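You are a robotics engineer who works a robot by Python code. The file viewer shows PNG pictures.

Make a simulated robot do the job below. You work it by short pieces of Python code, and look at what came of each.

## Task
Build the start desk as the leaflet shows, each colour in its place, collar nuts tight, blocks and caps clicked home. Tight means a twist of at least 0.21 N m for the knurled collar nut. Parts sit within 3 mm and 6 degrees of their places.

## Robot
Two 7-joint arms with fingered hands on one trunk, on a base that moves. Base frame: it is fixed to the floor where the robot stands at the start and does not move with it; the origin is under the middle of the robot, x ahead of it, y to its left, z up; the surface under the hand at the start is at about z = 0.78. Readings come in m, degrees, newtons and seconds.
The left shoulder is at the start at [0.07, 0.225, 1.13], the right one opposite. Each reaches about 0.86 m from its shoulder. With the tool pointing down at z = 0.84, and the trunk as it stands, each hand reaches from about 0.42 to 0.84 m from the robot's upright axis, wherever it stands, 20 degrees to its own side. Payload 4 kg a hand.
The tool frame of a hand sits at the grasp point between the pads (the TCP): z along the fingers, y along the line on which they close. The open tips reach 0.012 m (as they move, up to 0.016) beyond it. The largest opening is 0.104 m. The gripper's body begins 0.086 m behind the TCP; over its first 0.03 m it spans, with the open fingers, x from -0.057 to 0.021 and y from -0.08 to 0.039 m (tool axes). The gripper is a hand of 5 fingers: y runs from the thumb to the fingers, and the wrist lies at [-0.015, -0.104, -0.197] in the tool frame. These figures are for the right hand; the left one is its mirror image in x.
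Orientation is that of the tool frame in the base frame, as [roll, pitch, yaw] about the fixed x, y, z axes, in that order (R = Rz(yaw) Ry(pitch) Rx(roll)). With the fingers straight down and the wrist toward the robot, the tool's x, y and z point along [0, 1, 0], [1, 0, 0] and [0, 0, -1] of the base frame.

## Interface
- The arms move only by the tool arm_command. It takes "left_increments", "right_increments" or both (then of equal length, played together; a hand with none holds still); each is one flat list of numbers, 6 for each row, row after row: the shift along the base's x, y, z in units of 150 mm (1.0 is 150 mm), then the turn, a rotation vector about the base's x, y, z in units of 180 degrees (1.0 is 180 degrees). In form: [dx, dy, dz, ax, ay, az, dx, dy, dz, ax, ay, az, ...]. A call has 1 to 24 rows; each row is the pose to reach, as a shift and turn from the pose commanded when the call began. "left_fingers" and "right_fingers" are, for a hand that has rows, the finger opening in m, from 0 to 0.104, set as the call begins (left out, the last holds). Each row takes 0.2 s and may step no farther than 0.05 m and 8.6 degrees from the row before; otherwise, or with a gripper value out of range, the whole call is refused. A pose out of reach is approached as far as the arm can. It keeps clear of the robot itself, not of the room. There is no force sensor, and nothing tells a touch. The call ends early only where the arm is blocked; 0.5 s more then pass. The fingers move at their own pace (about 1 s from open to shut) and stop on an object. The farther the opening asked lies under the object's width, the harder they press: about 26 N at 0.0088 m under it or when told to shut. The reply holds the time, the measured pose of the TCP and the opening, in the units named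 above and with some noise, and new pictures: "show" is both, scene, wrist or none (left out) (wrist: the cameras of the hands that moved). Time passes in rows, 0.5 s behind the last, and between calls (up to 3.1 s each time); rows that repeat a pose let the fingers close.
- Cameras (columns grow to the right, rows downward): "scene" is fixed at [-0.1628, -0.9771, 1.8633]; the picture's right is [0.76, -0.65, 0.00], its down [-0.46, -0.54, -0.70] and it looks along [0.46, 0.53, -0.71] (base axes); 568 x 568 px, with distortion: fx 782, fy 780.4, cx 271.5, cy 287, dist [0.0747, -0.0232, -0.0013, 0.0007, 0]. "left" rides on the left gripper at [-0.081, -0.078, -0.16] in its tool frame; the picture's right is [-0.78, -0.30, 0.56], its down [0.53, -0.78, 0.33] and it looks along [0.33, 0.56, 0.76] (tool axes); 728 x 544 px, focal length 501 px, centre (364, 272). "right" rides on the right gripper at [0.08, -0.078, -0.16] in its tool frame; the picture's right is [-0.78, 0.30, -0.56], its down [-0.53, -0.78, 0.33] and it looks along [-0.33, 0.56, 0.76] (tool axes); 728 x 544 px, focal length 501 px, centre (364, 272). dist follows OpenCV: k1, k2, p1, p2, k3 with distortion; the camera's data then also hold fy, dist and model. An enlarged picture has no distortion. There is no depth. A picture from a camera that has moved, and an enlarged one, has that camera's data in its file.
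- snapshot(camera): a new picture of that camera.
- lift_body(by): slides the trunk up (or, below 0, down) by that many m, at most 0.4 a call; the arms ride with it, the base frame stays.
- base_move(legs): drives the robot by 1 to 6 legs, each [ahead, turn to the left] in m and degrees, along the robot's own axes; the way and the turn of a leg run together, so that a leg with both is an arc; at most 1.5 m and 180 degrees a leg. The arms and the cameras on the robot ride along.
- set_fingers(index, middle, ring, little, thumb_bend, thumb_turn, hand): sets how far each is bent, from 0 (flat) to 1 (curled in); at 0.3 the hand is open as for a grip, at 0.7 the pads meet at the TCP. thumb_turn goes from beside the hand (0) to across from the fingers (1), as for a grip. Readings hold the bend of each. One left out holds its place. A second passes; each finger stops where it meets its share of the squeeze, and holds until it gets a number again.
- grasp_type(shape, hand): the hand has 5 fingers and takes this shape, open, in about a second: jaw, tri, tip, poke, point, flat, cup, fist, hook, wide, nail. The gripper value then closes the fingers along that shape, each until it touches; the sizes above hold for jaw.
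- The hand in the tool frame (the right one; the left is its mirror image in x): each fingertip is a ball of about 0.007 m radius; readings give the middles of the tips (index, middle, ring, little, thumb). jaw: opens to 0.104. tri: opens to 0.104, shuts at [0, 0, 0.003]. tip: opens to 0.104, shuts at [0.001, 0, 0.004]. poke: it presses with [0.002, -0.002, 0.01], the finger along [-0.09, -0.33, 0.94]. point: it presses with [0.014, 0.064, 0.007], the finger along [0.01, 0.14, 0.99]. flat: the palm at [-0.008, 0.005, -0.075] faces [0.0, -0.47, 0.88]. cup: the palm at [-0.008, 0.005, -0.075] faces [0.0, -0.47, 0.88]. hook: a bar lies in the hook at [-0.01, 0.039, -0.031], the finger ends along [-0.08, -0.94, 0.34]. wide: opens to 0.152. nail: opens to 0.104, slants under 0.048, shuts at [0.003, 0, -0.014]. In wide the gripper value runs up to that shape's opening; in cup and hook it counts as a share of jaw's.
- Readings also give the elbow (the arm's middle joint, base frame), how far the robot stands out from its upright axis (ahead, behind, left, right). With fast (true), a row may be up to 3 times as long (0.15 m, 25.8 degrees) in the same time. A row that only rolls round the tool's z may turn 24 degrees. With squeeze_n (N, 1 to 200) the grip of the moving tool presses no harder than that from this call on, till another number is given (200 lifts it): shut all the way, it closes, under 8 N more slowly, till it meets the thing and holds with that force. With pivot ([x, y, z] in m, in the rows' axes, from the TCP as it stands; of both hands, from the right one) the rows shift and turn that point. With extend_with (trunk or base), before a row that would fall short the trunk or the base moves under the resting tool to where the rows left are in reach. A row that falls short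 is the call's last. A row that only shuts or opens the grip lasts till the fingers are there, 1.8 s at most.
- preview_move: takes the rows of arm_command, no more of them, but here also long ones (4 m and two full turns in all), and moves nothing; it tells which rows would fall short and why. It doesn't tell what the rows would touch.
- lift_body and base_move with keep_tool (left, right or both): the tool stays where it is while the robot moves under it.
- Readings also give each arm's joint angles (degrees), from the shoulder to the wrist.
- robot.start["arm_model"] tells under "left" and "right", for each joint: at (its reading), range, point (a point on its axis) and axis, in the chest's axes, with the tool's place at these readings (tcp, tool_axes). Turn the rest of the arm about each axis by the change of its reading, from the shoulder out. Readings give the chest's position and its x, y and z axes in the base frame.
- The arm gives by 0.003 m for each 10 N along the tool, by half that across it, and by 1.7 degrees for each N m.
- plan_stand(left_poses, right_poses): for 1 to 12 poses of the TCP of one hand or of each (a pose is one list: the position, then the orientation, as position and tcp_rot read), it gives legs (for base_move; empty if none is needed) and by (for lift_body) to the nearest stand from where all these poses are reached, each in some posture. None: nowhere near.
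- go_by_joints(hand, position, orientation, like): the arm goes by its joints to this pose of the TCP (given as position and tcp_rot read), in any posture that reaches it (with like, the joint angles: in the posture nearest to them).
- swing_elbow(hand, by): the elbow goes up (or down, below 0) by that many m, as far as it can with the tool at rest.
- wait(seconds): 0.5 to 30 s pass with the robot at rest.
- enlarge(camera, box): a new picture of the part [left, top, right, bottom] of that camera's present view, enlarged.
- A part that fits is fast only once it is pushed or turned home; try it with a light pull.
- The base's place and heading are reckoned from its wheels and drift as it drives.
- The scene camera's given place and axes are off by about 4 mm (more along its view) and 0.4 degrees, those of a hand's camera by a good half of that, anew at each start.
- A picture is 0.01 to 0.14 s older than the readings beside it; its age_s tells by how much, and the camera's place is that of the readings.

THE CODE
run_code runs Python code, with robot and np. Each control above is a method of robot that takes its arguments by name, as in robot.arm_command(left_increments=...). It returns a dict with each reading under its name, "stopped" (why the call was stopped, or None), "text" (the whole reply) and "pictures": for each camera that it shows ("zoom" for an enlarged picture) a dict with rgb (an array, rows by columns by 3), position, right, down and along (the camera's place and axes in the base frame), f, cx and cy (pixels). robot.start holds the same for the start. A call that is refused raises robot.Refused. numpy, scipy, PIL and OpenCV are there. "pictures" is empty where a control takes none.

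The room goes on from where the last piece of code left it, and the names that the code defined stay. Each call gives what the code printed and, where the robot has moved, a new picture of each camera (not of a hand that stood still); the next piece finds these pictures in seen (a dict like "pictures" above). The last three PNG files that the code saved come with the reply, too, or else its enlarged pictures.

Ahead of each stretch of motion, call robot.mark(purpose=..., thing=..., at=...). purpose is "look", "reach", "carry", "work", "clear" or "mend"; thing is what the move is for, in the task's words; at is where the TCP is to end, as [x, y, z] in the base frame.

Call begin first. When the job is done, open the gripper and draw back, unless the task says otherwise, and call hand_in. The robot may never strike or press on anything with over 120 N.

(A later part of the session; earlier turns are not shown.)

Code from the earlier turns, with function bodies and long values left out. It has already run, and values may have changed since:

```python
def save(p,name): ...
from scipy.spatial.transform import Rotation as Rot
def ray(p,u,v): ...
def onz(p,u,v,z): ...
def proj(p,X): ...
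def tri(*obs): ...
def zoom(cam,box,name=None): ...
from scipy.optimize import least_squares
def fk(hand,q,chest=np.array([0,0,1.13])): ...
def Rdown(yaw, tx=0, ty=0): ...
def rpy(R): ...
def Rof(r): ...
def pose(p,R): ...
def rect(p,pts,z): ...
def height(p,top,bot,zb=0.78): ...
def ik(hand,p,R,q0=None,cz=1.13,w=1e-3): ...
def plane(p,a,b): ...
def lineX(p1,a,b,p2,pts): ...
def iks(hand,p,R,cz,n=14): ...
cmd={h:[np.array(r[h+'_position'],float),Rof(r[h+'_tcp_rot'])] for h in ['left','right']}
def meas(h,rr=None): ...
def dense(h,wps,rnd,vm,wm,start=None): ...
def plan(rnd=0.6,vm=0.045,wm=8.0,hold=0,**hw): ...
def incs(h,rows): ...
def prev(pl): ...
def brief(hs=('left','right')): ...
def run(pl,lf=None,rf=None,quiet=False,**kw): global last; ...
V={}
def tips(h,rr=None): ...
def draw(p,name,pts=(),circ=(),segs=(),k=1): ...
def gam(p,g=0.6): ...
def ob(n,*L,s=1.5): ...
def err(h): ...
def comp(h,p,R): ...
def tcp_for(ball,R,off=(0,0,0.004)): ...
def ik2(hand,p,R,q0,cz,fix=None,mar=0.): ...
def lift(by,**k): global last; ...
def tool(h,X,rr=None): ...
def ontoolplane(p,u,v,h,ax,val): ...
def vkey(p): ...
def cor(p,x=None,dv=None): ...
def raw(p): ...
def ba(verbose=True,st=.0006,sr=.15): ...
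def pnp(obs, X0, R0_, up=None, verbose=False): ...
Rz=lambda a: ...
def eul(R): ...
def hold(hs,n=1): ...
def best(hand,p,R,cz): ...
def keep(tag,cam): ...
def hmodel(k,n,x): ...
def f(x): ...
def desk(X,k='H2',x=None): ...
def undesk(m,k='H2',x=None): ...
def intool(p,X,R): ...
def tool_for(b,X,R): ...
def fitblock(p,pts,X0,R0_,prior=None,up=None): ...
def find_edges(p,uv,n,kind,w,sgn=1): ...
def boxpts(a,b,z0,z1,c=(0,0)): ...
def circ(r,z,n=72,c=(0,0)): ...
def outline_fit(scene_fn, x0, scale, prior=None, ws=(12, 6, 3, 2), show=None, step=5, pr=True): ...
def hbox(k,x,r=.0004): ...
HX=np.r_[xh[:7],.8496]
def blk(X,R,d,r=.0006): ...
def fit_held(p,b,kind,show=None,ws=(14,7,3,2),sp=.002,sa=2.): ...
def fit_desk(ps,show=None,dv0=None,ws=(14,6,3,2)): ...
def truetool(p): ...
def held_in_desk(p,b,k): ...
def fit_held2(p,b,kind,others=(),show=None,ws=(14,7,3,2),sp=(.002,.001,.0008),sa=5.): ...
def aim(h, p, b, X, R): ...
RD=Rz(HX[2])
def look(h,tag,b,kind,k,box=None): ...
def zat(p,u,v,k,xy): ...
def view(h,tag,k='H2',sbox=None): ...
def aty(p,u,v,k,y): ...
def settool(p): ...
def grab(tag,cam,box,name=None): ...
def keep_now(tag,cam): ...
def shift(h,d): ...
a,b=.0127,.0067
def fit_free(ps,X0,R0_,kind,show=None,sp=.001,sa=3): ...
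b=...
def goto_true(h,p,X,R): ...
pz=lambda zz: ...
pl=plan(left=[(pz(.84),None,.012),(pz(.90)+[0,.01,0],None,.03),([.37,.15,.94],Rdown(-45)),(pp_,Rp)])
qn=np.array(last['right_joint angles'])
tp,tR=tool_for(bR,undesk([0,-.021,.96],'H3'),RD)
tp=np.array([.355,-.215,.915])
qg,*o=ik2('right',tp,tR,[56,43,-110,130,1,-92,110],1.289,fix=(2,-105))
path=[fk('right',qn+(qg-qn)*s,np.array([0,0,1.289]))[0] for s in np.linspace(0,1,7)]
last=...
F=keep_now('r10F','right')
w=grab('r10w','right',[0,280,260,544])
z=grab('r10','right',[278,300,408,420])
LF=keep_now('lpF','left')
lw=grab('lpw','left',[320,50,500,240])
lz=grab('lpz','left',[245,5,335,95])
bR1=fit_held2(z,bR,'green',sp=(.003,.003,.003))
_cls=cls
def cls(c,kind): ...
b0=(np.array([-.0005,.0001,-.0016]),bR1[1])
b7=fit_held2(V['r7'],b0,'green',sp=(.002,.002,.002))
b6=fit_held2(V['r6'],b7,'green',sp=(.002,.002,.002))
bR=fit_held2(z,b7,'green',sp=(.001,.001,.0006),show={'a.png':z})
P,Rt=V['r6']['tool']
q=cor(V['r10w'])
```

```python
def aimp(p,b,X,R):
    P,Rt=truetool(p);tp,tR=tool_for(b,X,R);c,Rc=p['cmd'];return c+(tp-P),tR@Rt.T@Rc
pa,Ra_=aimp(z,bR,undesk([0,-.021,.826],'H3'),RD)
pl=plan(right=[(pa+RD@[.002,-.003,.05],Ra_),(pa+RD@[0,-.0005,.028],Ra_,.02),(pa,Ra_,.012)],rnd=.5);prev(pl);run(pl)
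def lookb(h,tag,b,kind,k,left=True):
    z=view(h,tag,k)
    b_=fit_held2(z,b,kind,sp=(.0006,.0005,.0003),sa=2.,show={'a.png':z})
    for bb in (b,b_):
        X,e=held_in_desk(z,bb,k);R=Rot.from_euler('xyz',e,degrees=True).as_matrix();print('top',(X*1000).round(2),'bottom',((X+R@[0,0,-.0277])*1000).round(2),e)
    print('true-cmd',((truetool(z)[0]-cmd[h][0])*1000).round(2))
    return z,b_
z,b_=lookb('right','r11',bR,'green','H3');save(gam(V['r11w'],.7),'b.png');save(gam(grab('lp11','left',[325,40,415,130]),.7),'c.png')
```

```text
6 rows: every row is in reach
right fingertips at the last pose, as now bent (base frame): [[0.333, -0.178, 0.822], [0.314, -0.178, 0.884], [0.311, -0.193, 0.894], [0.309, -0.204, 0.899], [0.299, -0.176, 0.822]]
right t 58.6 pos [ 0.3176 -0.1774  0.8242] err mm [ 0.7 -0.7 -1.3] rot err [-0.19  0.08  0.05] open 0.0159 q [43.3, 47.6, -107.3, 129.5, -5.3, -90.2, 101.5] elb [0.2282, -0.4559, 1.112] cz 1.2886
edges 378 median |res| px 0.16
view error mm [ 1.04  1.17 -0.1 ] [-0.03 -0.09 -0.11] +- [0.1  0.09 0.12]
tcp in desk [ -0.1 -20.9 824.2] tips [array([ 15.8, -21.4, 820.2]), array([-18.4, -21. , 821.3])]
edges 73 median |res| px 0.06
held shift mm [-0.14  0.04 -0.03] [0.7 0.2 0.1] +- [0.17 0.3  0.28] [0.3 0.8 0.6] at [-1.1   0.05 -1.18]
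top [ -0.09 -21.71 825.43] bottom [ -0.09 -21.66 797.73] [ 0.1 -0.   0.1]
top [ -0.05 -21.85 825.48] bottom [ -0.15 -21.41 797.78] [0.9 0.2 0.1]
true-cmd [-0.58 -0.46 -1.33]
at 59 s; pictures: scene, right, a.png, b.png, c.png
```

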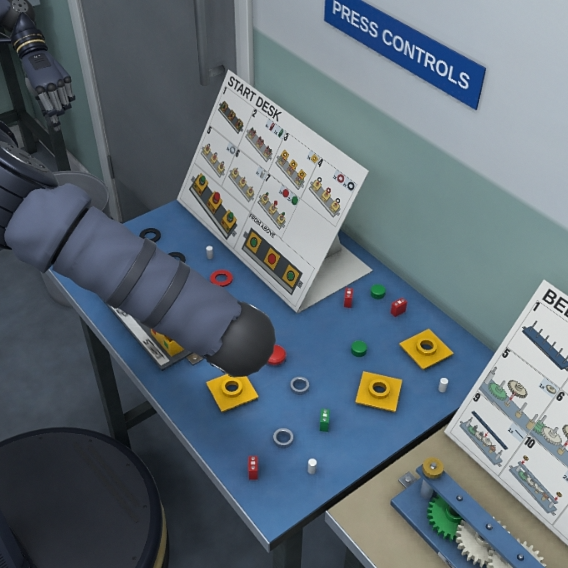

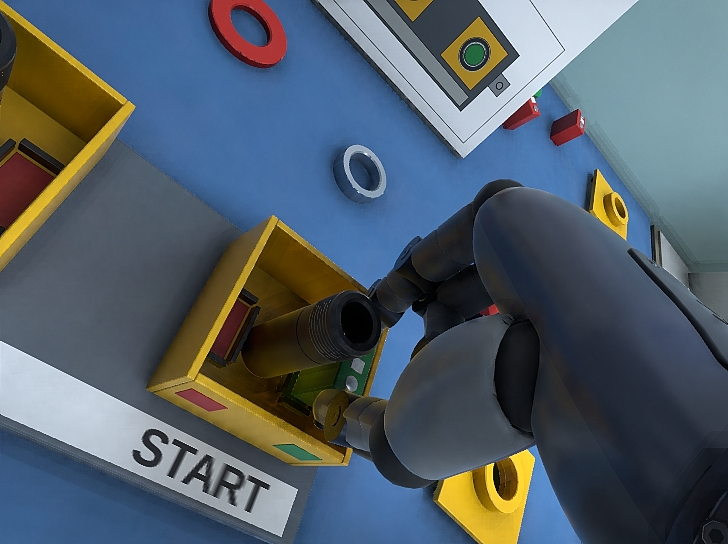

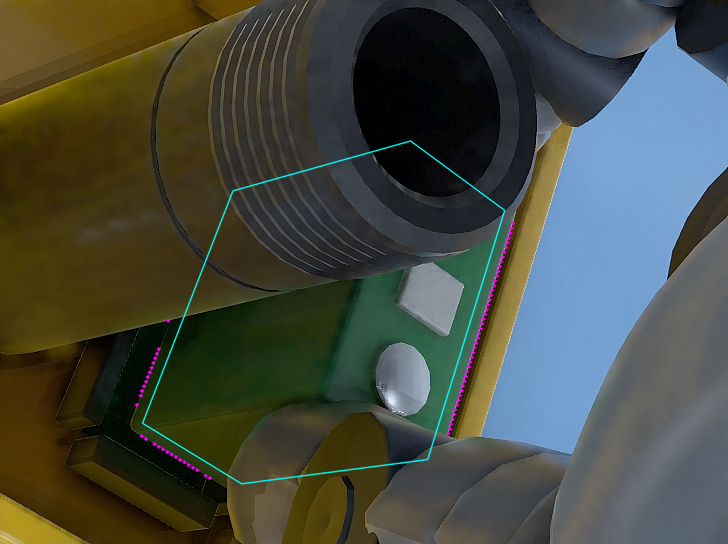

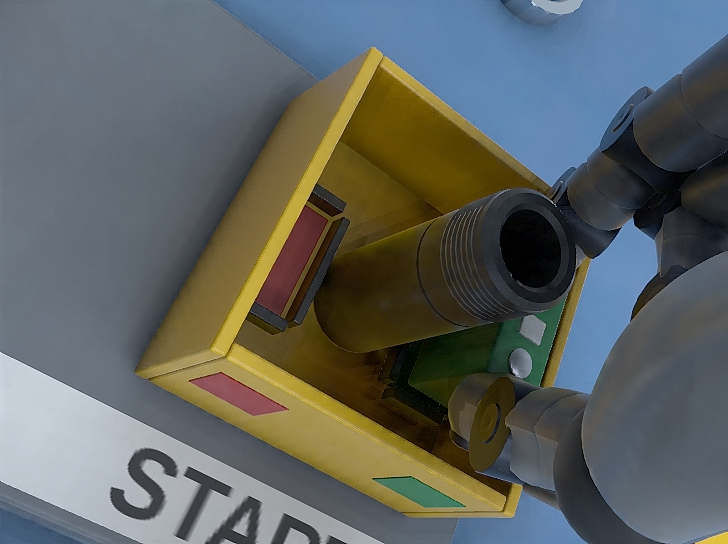

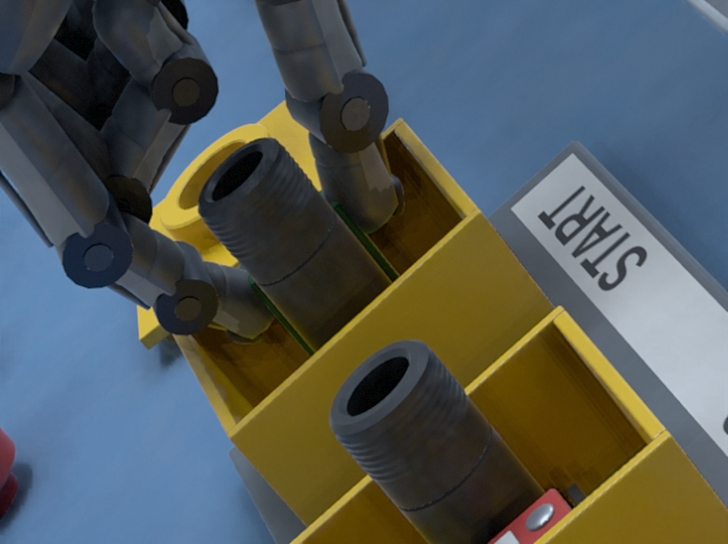

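```python
R_=cmd['right'][1];p1=shift('right',[.0001,.00055,0])
run({'right':[(p1+[0,0,-.0015],R_),(p1+[0,0,-.0038],R_),(p1+[0,0,-.0056],R_)]})
z,b_=lookb('right','r12',bR,'green','H3');save(gam(z,.55),'b.png');save(gam(grab('lp11','left',[325,40,415,130]),.7),'c.png')
```

```text
right t 59.4 pos [ 0.3167 -0.1757  0.8206] err mm [-0.3  0.5  0.7] rot err [-0.19  0.08  0.05] open 0.016 q [42.9, 47.3, -107.3, 128.8, -5.5, -89.7, 101.7] elb [0.2266, -0.4566, 1.1096] cz 1.2886
edges 371 median |res| px 0.15
view error mm [ 0.04  0.05 -0.82] [-0.06 -0.06 -0.22] +- [0.09 0.08 0.12]
tcp in desk [  0.1 -20.4 820.3] tips [array([ 15.9, -20.9, 816.4]), array([-18.2, -20.5, 817.4])]
edges 55 median |res| px 0.14
held shift mm [ 0.03 -0.13  0.04] [-1.9  0.7 -0.2] +- [0.17 0.39 0.28] [0.3 1.  0.8] at [-0.93 -0.12 -1.11]
top [  0.07 -21.23 821.55] bottom [  0.07 -21.13 793.85] [0.2 0.  0.1]
top [ -0.06 -21.21 821.5 ] bottom [ -0.4  -22.03 793.82] [-1.7  0.7 -0.1]
true-cmd [-0.52 -0.53  0.39]
at 59 s; pictures: scene, right, a.png, b.png, c.png
```

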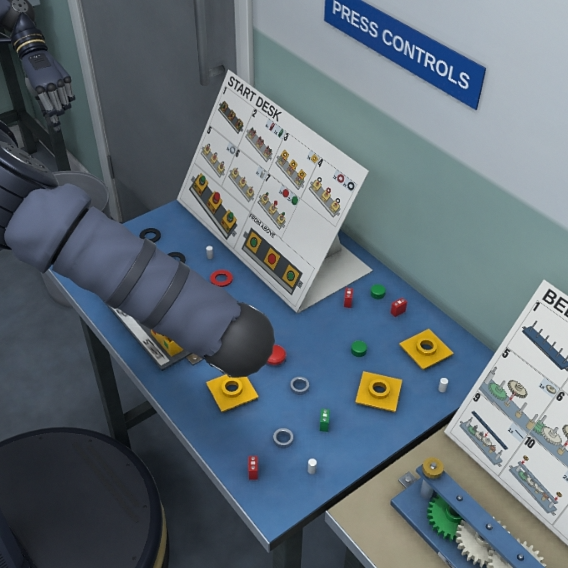

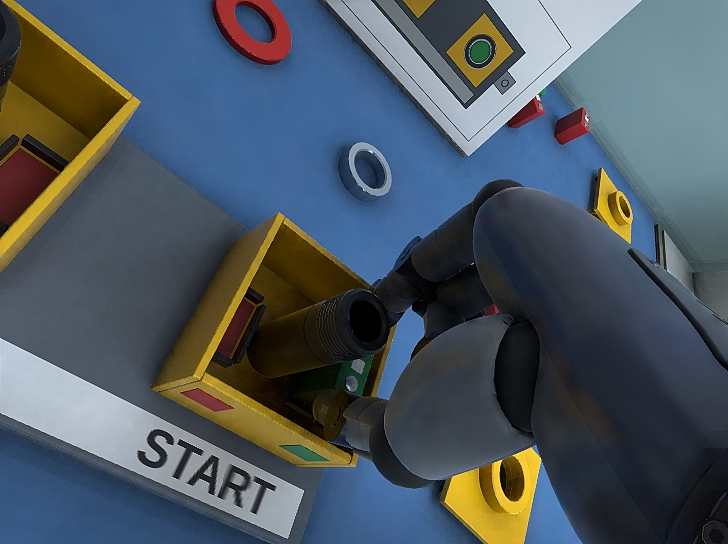

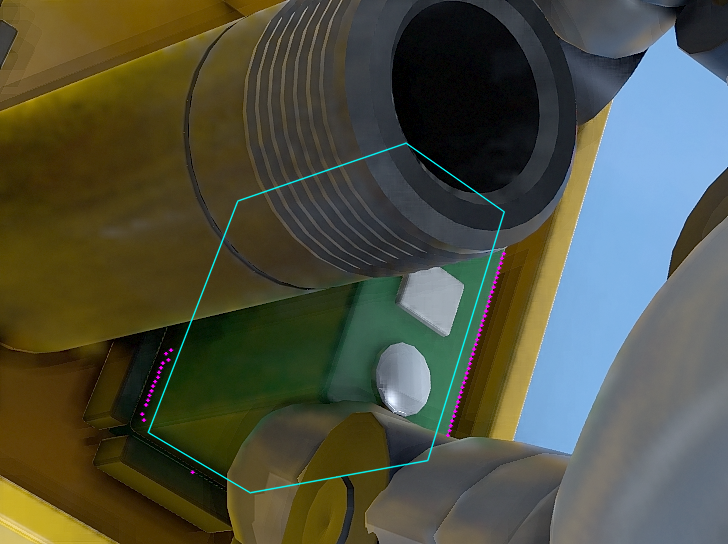

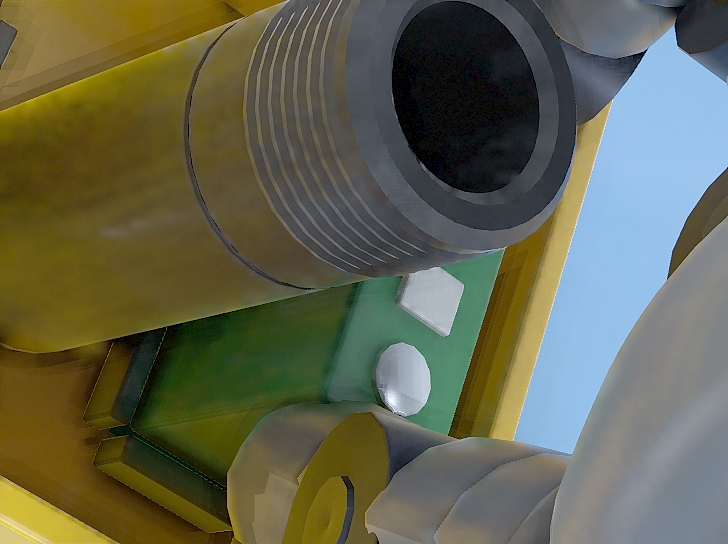

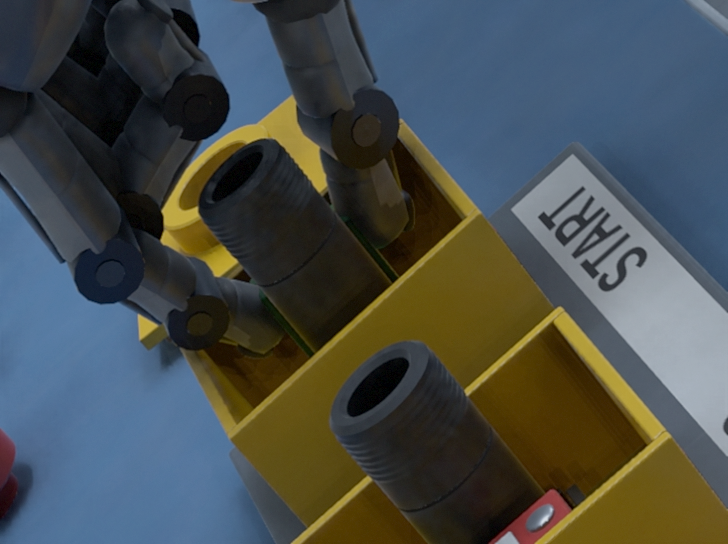

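```python
c0=cmd['right'][0].copy()
run({'right':[(c0,R_),(c0+[0,0,.0017],R_),(c0+[0,0,.0035],R_)]},rf=0.026)
z=view('right','r13','H3')
def whitez(z,k,sy):
    q=cor(z);im=z['rgb'].astype(float);c=proj(q,undesk([0,sy*.021,.821],k))[0]
    print('white expected (seated, +3mm)',[proj(q,undesk([0,sy*.021,zz],k))[0].round(0) for zz in (.8197,.8227)])
whitez(z,'H3',-1)
```

```text
right t 61.1 pos [ 0.3182 -0.1764  0.824 ] err mm [ 1.2 -0.2  0.6] rot err [-0.19  0.08  0.05] open 0.0265 q [43.0, 47.5, -107.2, 129.2, -5.4, -90.1, 101.5] elb [0.226, -0.4569, 1.1083] cz 1.2886
edges 379 median |res| px 0.15
view error mm [ 1.12 -0.07 -0.56] [-0.09 -0.06 -0.01] +- [0.09 0.09 0.12]
tcp in desk [ -0.1 -20.5 822.7] tips [array([ 17.8, -22. , 819.4]), array([-18.1, -20.6, 820.5])]
white expected (seated, +3mm) [array([390., 298.]), array([413., 293.])]
at 61 s; pictures: scene, right, a.png
```

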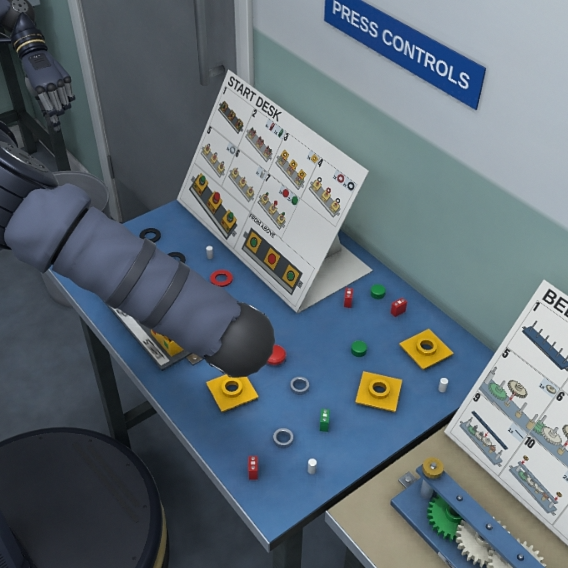

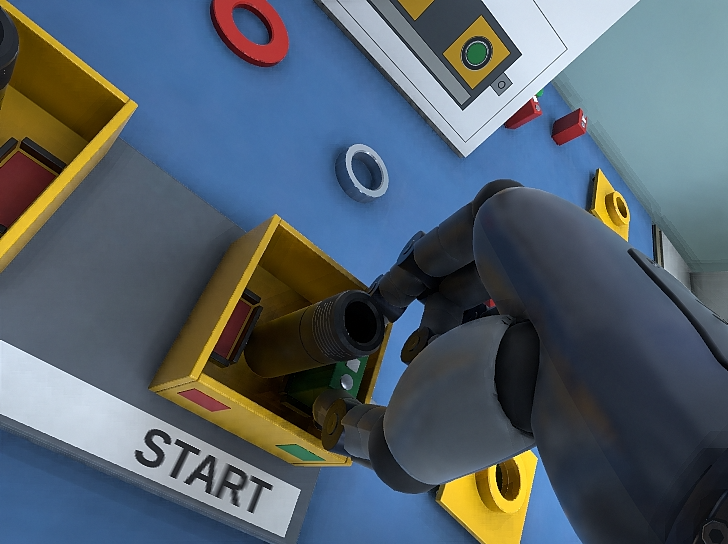

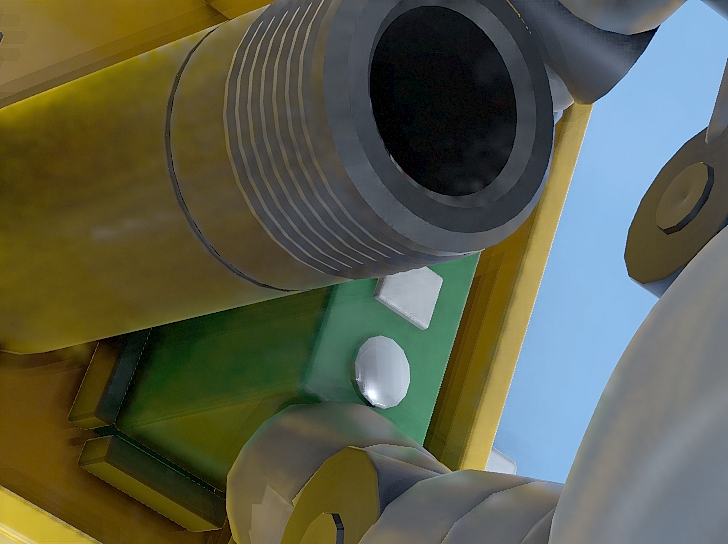

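```python
def press_block(h,z,k,sy,flip=False):
    yaw=HX[2]+(180 if flip else 0);Rn=Rdown(yaw,ty=-2 if h=='right' else 2);fw=-1 if flip else 1
    robot.mark(purpose='work',thing='block, press home',at=[float(v) for v in undesk([0,sy*.021,.83],k)])
    pu,Ru=goto_true(h,z,undesk([-.007*fw,sy*.0215,.8365],k),Rn)
    run(plan(**{h:[(cmd[h][0]+[0,0,.006],None,.005),(pu,Ru,.007)]},rnd=0),quiet=True)
    print('open',last[h+'_opening'])
    run({h:[(pu,Ru)]+[(pu+[0,0,-d],Ru) for d in (.0045,.009,.0135,.0175)]},**{h[0]+'f':0.0},squeeze_n=200)
    return pu,Ru
pu,Ru=press_block('right',z,'H3',-1)
z=view('right','r14','H3');whitez(z,'H3',-1);save(gam(grab('lp11','left',[325,40,415,130]),.7),'c.png')
```

```text
open 0.0249
right t 63.8 pos [ 0.3108 -0.1748  0.8247] err mm [0.7 1.9 5. ] rot err [ 0.07 -0.27 -0.18] open 0.0207 q [42.9, 51.5, -107.7, 130.7, -7.3, -83.0, 104.5] elb [0.2144, -0.4709, 1.1249] cz 1.2898
edges 374 median |res| px 0.18
view error mm [0.08 0.51 0.29] [-0.07 -0.08 -0.02] +- [0.11 0.11 0.15]
tcp in desk [ -5.7 -19.9 825.4] tips [array([ 12.1, -20. , 822.9]), array([-21.5, -20.3, 824.1])]
white expected (seated, +3mm) [array([401., 252.]), array([421., 245.])]
at 64 s; pictures: scene, right, a.png, c.png
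```

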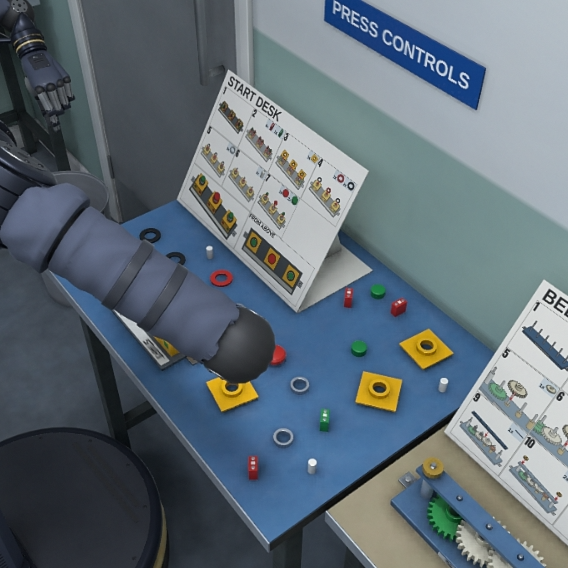

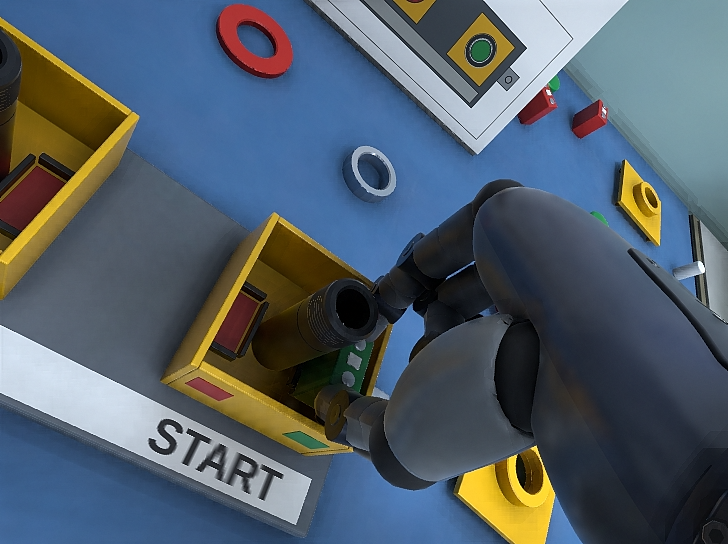

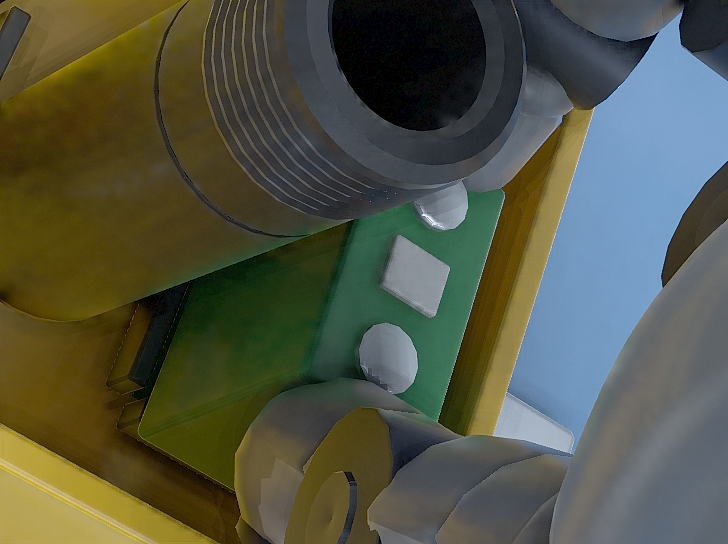

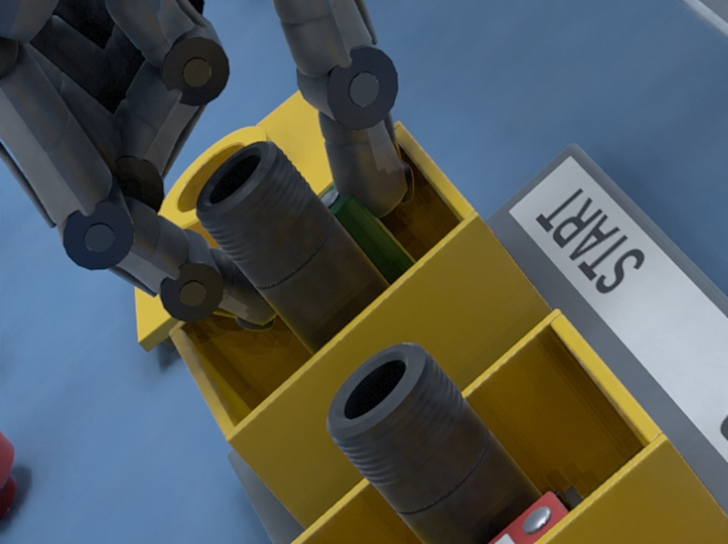

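```python
q=cor(z)
X,R=pnp([(q,(a,-b,-.0003),505,191),(q,(0,0,.0014),417,276),(q,(-a,b,-.0274),138,435),(q,(-.008,0,.0008),389,357)],undesk([-.005,-.021,.823],'H3'),RD,up=2,verbose=True)
print(desk(X,'H3')*1000,eul(RD.T@R))
X,R=fit_free([z],X,R,'green',show={'a.png':z},sp=.0015)
print(desk(X,'H3')*1000,eul(RD.T@R),'bottom',desk(X+R@[0,0,-.0277],'H3')*1000)
P,Rt=truetool(z);print('in tool',(X-P)@Rt*1000,last['right_fingertips'],last['right_bend'])
```

```text
Traceback (most recent call last):
  File "code75", line 3, in <module>
    X,R=pnp([(q,(a,-b,-.0003),505,191),(q,(0,0,.0014),417,276),(q,(-a,b,-.0274),138,435),(q,(-.008,0,.0008),389,357)],undesk([-.005,-.021,.823],'H3'),RD,up=2,verbose=True)
                   ^^
TypeError: bad operand type for unary -: 'tuple'
at 64 s; pictures: none, as the robot has not moved
```

```python
q=cor(z);ba_,bb_=.0127,.0067
X,R=pnp([(q,(ba_,-bb_,-.0003),505,191),(q,(0,0,.0014),417,276),(q,(-ba_,bb_,-.0274),138,435),(q,(-.008,0,.0008),389,357)],undesk([-.005,-.021,.823],'H3'),RD,up=2,verbose=True)
print(desk(X,'H3')*1000,eul(RD.T@R))
X,R=fit_free([z],X,R,'green',show={'a.png':z},sp=.0015)
print(desk(X,'H3')*1000,eul(RD.T@R),'bottom',desk(X+R@[0,0,-.0277],'H3')*1000)
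P,Rt=truetool(z);print('in tool',(X-P)@Rt*1000,last['right_fingertips'],last['right_bend'])
```

```text
res px [-0.7  0.5  1.6 -2.2  0.3 -0.2 -1.1  1.8  1.6  0.3]
[ -3.7984 -20.3336 823.8333] [-0.7  2.6 -0.1]
edges 59 median |res| px 0.12
[ -3.7872 -20.5104 824.0713] [0.5 2.7 0. ] bottom [ -5.0899 -20.2818 796.4029]
in tool [-0.5837  1.9608  1.3664] [[0.0, 0.0178, 0.0026], [-0.008, -0.0023, -0.0596], [-0.0251, -0.0054, -0.0649], [-0.0368, -0.0063, -0.0699], [-0.0004, -0.0158, 0.0013]] [0.62, 1.0, 1.0, 1.0, 0.62, 1.0]
at 64 s; pictures: a.png
```

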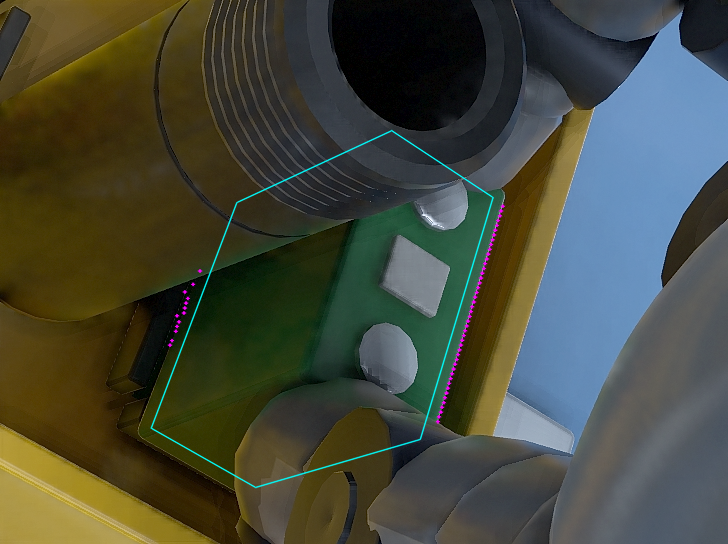

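```python
robot.mark(purpose='mend',thing='green block, back over its socket',at=[0.316,-0.176,0.828])
c0,R_=cmd['right'][0].copy(),cmd['right'][1]
run({'right':[(c0+[0,0,.005],R_),(c0+[0,0,.009],R_),(c0+RD@[.0055,0,.010],R_)]},rf=0.0,squeeze_n=15)
b0=((X-P)@Rt,Rt.T@R)
z=view('right','r15','H3');print(last['right_fingertips'])
bR=fit_held2(z,b0,'green',sp=(.001,.0015,.001),sa=3.,show={'a.png':z});save(gam(z,.55),'b.png')
X,e=held_in_desk(z,bR,'H3');R=Rot.from_euler('xyz',e,degrees=True).as_matrix();print('top',(X*1000).round(2),'bottom',((X+R@[0,0,-.0277])*1000).round(2),e)
save(gam(grab('lp11','left',[325,40,415,130]),.7),'c.png')
```

```text
right t 64.8 pos [ 0.3163 -0.1769  0.8299] err mm [0.7 0.2 0.2] rot err [ 0.09  0.13 -0.29] open 0.0215 q [43.4, 52.1, -107.0, 131.3, -6.1, -82.8, 103.6] elb [0.2161, -0.4734, 1.1293] cz 1.2888
edges 348 median |res| px 0.22
view error mm [0.54 0.14 0.26] [-0.05 -0.09 -0.08] +- [0.12 0.12 0.16]
tcp in desk [ -1.1 -22.  829.5] tips [array([ 16.5, -22.2, 824.9]), array([-17.9, -21.8, 827.1])]
[[0.0, 0.0176, 0.0046], [-0.0077, -0.0035, -0.0587], [-0.0253, -0.0042, -0.0656], [-0.0372, -0.0064, -0.071], [0.0002, -0.0168, 0.0024]]
edges 73 median |res| px 0.2
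held shift mm [ 0.46 -0.68  0.14] [ 3.3 -0.2  0.3] +- [0.49 0.61 0.85] [0.5 1.7 1.1] at [-0.13  1.28  1.5 ]
top [  0.16 -22.16 827.98] bottom [ -1.15 -20.42 800.37] [3.6 2.7 0.2]
at 65 s; pictures: scene, right, a.png, b.png, c.png
```

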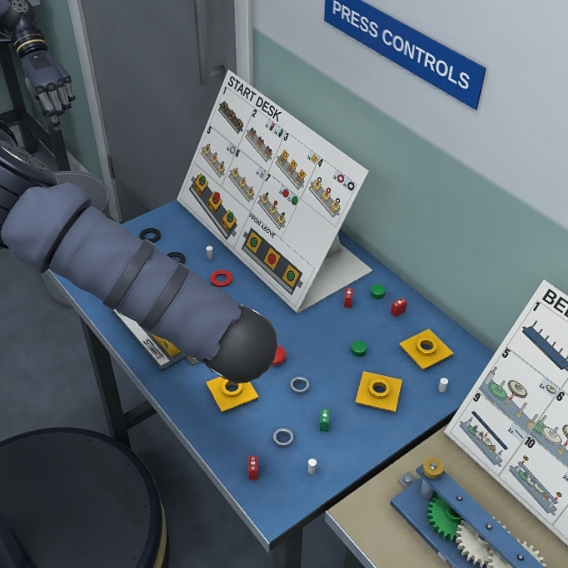

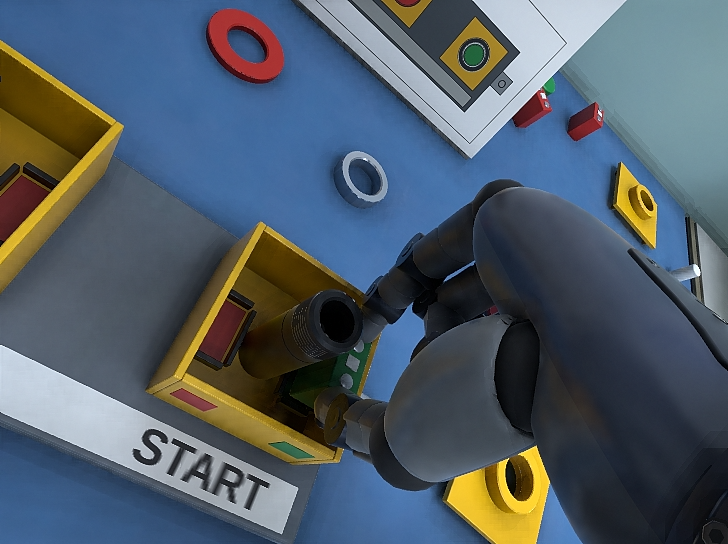

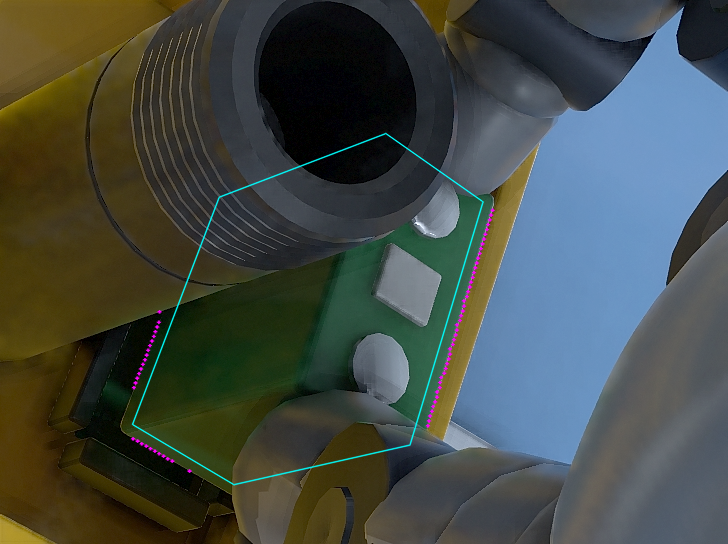

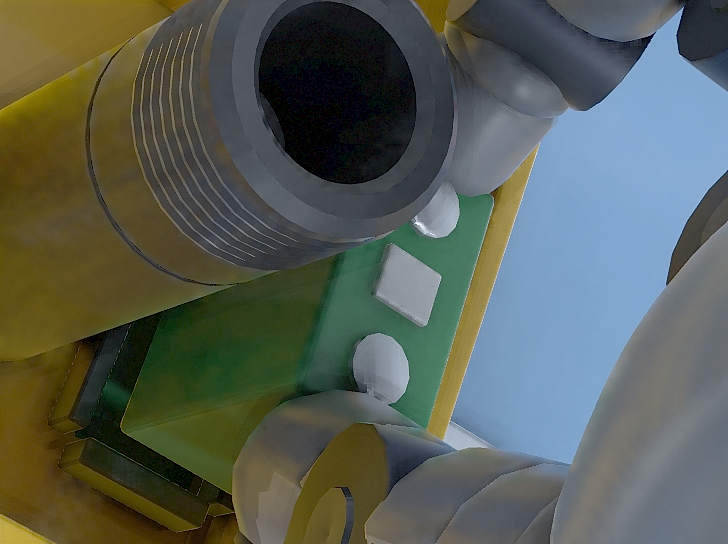

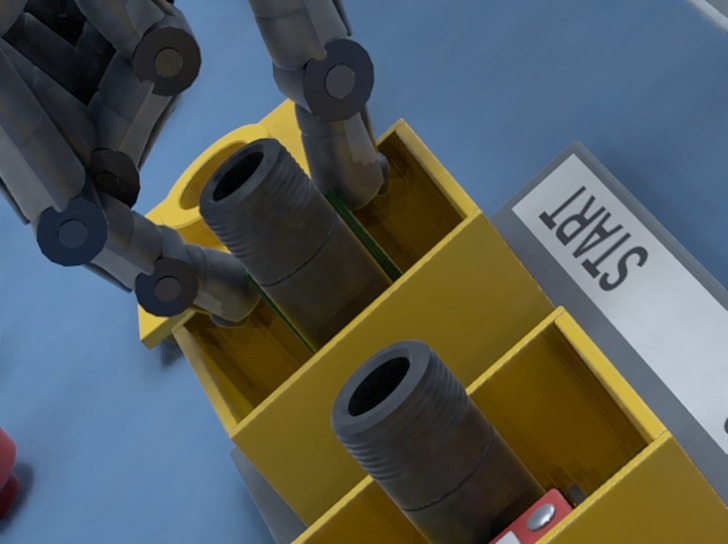

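```python
p=V['r10'];P,Rt=p['tool'];bref=fit_held2(p,b7,'green',sp=(.001,.001,.0006));Xb=P+Rt@bref[0];Rb_=Rt@bref[1]
def onblock(u,v,zz):
    o,d=ray(raw(p),u,v);ob_=(o-Xb)@Rb_;db=d@Rb_;return ob_+db*(zz-ob_[2])/db[2]
MP=dict(w1=onblock(415,252,.0012),w2=onblock(464,285,.0012),w3=onblock(450,336,.0012),w4=onblock(399,304,.0012),pm=onblock(516,204,-.0004),mp=onblock(323,399,-.0003),mpb=onblock(131,426,-.0272),pp=onblock(412,128,-.0003),ppb=onblock(224,184,-.0272))
print({k:(v*1000).round(1) for k,v in MP.items()})
def fitpts(z,b,pts,sp=(.001,.001,.0007),sa=4.):
    q=raw(z);P,Rt=z['tool']
    def f(x):
        t=b[0]+x[:3];R=b[1]@Rot.from_rotvec(x[3:]).as_matrix()
        return np.r_[np.concatenate([(proj(q,P+Rt@(t+R@MP[k]))[0]-uv)/1.5 for k,uv in pts.items()]),x[:3]/sp,x[3:]/np.radians(sa)]
    s=least_squares(f,np.zeros(6),x_scale=[1e-3]*3+[1e-2]*3);x=s.x;print('res',(s.fun[:-6]*1.5).round(1),'at',((b[0]+x[:3])*1000).round(2))
    return b[0]+x[:3],b[1]@Rot.from_rotvec(x[3:]).as_matrix()
def report(z,b,k):
    X,e=held_in_desk(z,b,k);R=Rot.from_euler('xyz',e,degrees=True).as_matrix();print('top',(X*1000).round(2),'bottom',((X+R@[0,0,-.0277])*1000).round(2),e)
b2=fitpts(z,bR,dict(w1=(393,243),w2=(440,278),w3=(426,326),w4=(376,293),pm=(494,197),mp=(297,393),mpb=(121,428)),sp=(.002,.002,.002));report(z,b2,'H3')
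b14=fitpts(V['r14'],bR,dict(w1=(400,234),w2=(450,267),w3=(435,318),w4=(383,286),pm=(505,191),mpb=(138,435)),sp=(.002,.002,.002));report(V['r14'],b14,'H3')
```

```text
edges 159 median |res| px 0.25
held shift mm [-0.7   0.03  0.62] [-0.1  0.   0.2] +- [0.17 0.21 0.29] [0.2 0.3 0.2] at [-0.95  0.01 -1.15]
{'w1': array([2.1, 3.2, 1.2]), 'w2': array([ 2.2, -2.7,  1.2]), 'w3': array([-2.5, -2.9,  1.2]), 'w4': array([-2.7,  3. ,  1.2]), 'pm': array([12.8, -6.6, -0.4]), 'mp': array([-12.7,   6.1,  -0.3]), 'mpb': array([-12.5,   6.7, -27.2]), 'pp': array([12.7,  6.5, -0.3]), 'ppb': array([ 12.3,   6.9, -27.2])}
res [-2.9  1.3  1.1 -1.5  1.5  0.9 -1.6  2.6  0.8 -0.3  1.7 -2.6 -0.5 -0.3] at [0.29 0.57 0.96]
top [ -0.54 -21.72 828.51] bottom [ -1.13 -20.42 800.85] [2.7 1.2 0.6]
res [-2.2  1.1  0.6  0.7  2.5 -0.9 -0.3 -0.7 -0.5  0.5 -0.1 -0.6] at [0.02 1.42 0.37]
top [ -4.33 -19.87 825.05] bottom [ -5.83 -19.96 797.39] [-0.2  3.1 -0.4]
at 65 s; pictures: none, as the robot has not moved
```

```python
def bavg(b1,b2):return (b1[0]+b2[0])/2,Rot.from_matrix([b1[1],b2[1]]).mean().as_matrix()
bR=bavg(bR,b2)
pa,Ra_=aimp(z,bR,undesk([0,-.021,.8185],'H3'),RD)
run({'right':[(pa+[0,0,.008],Ra_),(pa+[0,0,.006],Ra_),(pa+[0,0,.003],Ra_),(pa,Ra_)]})
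z=view('right','r16','H3');report(z,bR,'H3');whitez(z,'H3',-1);print('true-cmd',((truetool(z)[0]-cmd['right'][0])*1000).round(2))
```

```text
right t 66.0 pos [ 0.314  -0.1751  0.8218] err mm [-1.8  1.   1.9] rot err [ 0.12 -0.19 -0.04] open 0.0212 q [41.7, 48.9, -107.5, 129.2, -9.0, -87.4, 103.1] elb [0.2195, -0.4616, 1.1122] cz 1.2899
edges 385 median |res| px 0.15
view error mm [0.4  0.71 0.05] [-0.05 -0.01 -0.14] +- [0.09 0.09 0.13]
tcp in desk [ -1.5 -20.  821.5] tips [array([ 16.3, -20.4, 817.6]), array([-18.2, -19.9, 818.5])]
top [ -0.49 -19.99 820.31] bottom [ -0.4  -19.94 792.61] [ 0.1 -0.2  0.4]
white expected (seated, +3mm) [array([409., 287.]), array([431., 280.])]
true-cmd [-0.81 -0.08  1.62]
at 66 s; pictures: scene, right, a.png
```

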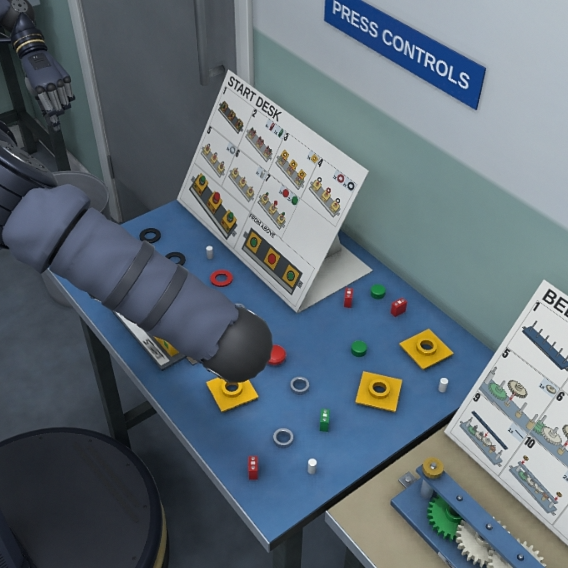

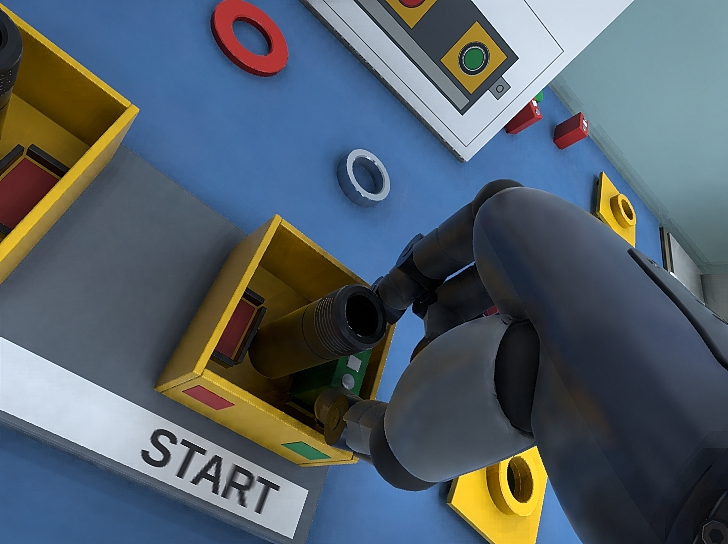

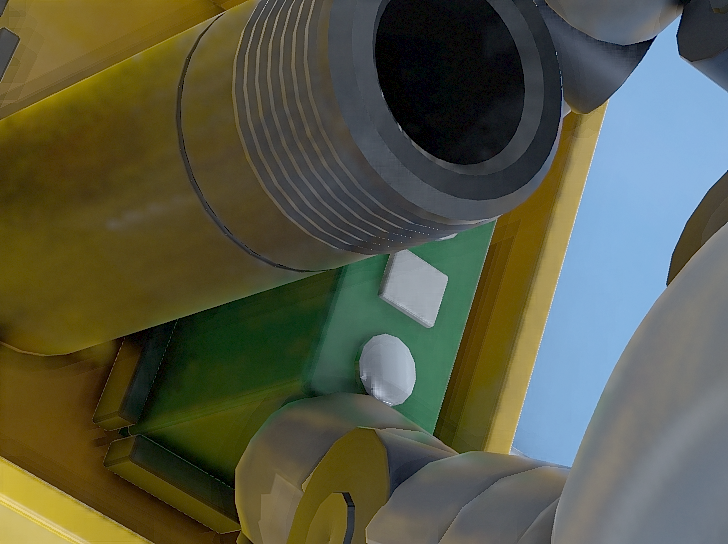

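```python
robot.mark(purpose='work',thing='green block, press home',at=[0.315,-0.176,0.82])
c0,R_=cmd['right'][0].copy(),cmd['right'][1]
run({'right':[(c0+[0,0,-.003],R_),(c0+[0,0,-.006],R_),(c0+[0,0,-.009],R_)]},rf=0.0,squeeze_n=26)
z=view('right','r17','H3');whitez(z,'H3',-1);print('true-cmd',((truetool(z)[0]-cmd['right'][0])*1000).round(2));save(gam(grab('lp11','left',[325,40,415,130]),.7),'c.png')
```

```text
right t 66.9 pos [ 0.3166 -0.1756  0.8195] err mm [0.8 0.5 8.6] rot err [ 0.01 -0.28  0.07] open 0.0208 q [41.5, 48.8, -107.3, 128.7, -9.1, -86.9, 103.1] elb [0.2195, -0.4616, 1.1122] cz 1.2903
edges 388 median |res| px 0.15
view error mm [-1.    1.06  0.25] [-0.11 -0.07 -0.08] +- [0.08 0.08 0.13]
tcp in desk [ -1.  -19.8 820. ] tips [array([ 16.1, -19.8, 817.2]), array([-17.7, -20.3, 817.5])]
white expected (seated, +3mm) [array([420., 289.]), array([442., 282.])]
true-cmd [-0.33  0.04  9.1 ]
at 67 s; pictures: scene, a.png, c.png
```

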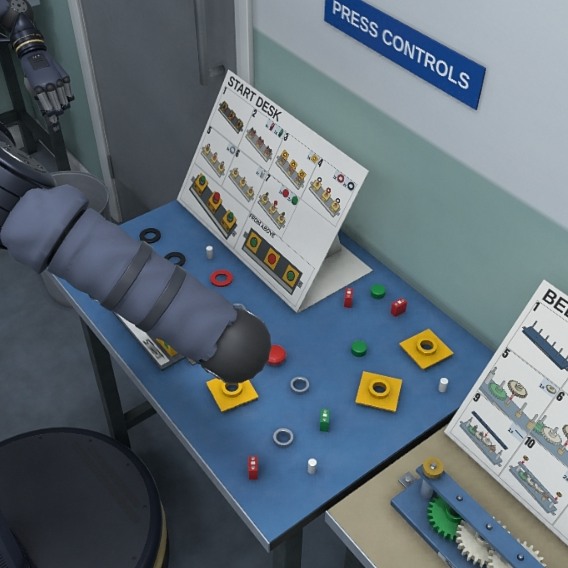

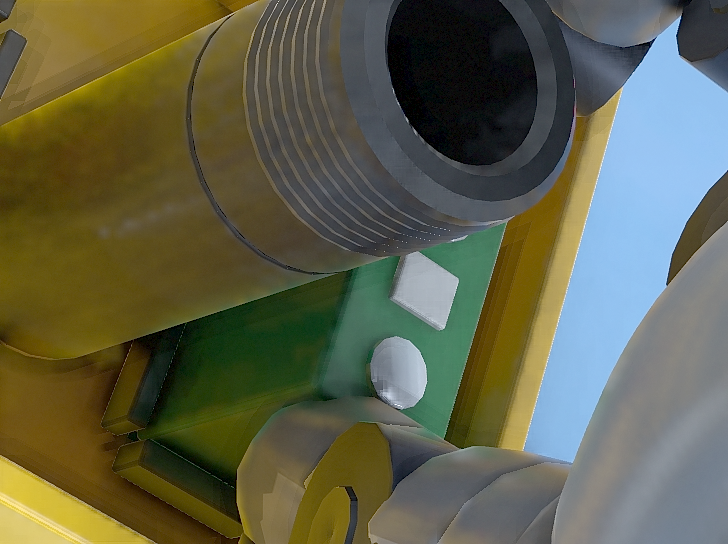

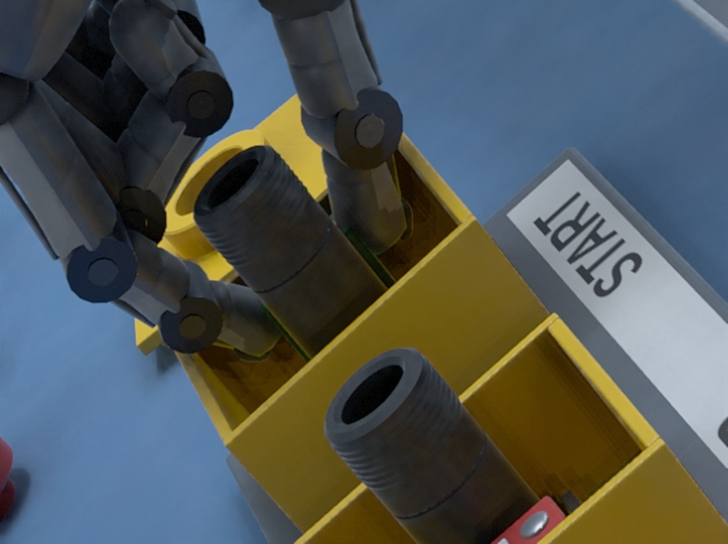

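```python
print('foot',zat(z,133,437,'H3',(-.0126,-.0144)),'corner',zat(z,317,398,'H3',(-.0126,-.0144)),'white',zat(z,427,289,'H3',(0,-.021)))
robot.mark(purpose='work',thing='green block, light pull',at=[0.315,-0.176,0.824])
run({'right':[(c0+[0,0,-.004],R_),(c0,R_),(c0,R_)]},rf=0.0,squeeze_n=3)
z=view('right','r18','H3');whitez(z,'H3',-1);save(gam(z,.6),'b.png')
run({'right':[(c0+[0,0,.0025],R_),(c0+[0,0,.0045],R_)]})
z=view('right','r19','H3');whitez(z,'H3',-1);print('true-cmd',((truetool(z)[0]-cmd['right'][0])*1000).round(2))
```

```text
foot [-12.73 -14.5  791.88] corner [-13.32 -14.98 819.37] white [ -0.12 -21.1  820.56]
right t 68.0 pos [ 0.3167 -0.176   0.8219] err mm [0.9 0.1 2. ] rot err [ 0.02 -0.08  0.06] open 0.0208 q [42.6, 48.8, -108.3, 129.3, -8.6, -87.4, 103.5] elb [0.2199, -0.4591, 1.1154] cz 1.2899
edges 388 median |res| px 0.17
view error mm [-0.05 -0.52  0.57] [-0.17 -0.04 -0.04] +- [0.09 0.09 0.13]
tcp in desk [ -0.9 -20.2 821.5] tips [array([ 17.4, -20.4, 818.5]), array([-19.8, -20.7, 817.8])]
white expected (seated, +3mm) [array([406., 291.]), array([428., 285.])]
right t 68.8 pos [ 0.3162 -0.1757  0.8231] err mm [ 0.4  0.4 -1.3] rot err [0.04 0.12 0.14] open 0.0204 q [42.6, 49.0, -108.1, 129.7, -8.4, -87.6, 103.3] elb [0.2199, -0.4591, 1.1154] cz 1.2901
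edges 385 median |res| px 0.14
view error mm [0.14 0.95 0.17] [-0.07 -0.03 -0.1 ] +- [0.09 0.09 0.13]
tcp in desk [ -1.1 -20.4 823.2] tips [array([ 17.2, -20.6, 820.2]), array([-20. , -20.9, 819.5])]
white expected (seated, +3mm) [array([393., 291.]), array([415., 285.])]
true-cmd [-0.53 -0.51 -1.2 ]
at 69 s; pictures: scene, right, b.png, a.png
```

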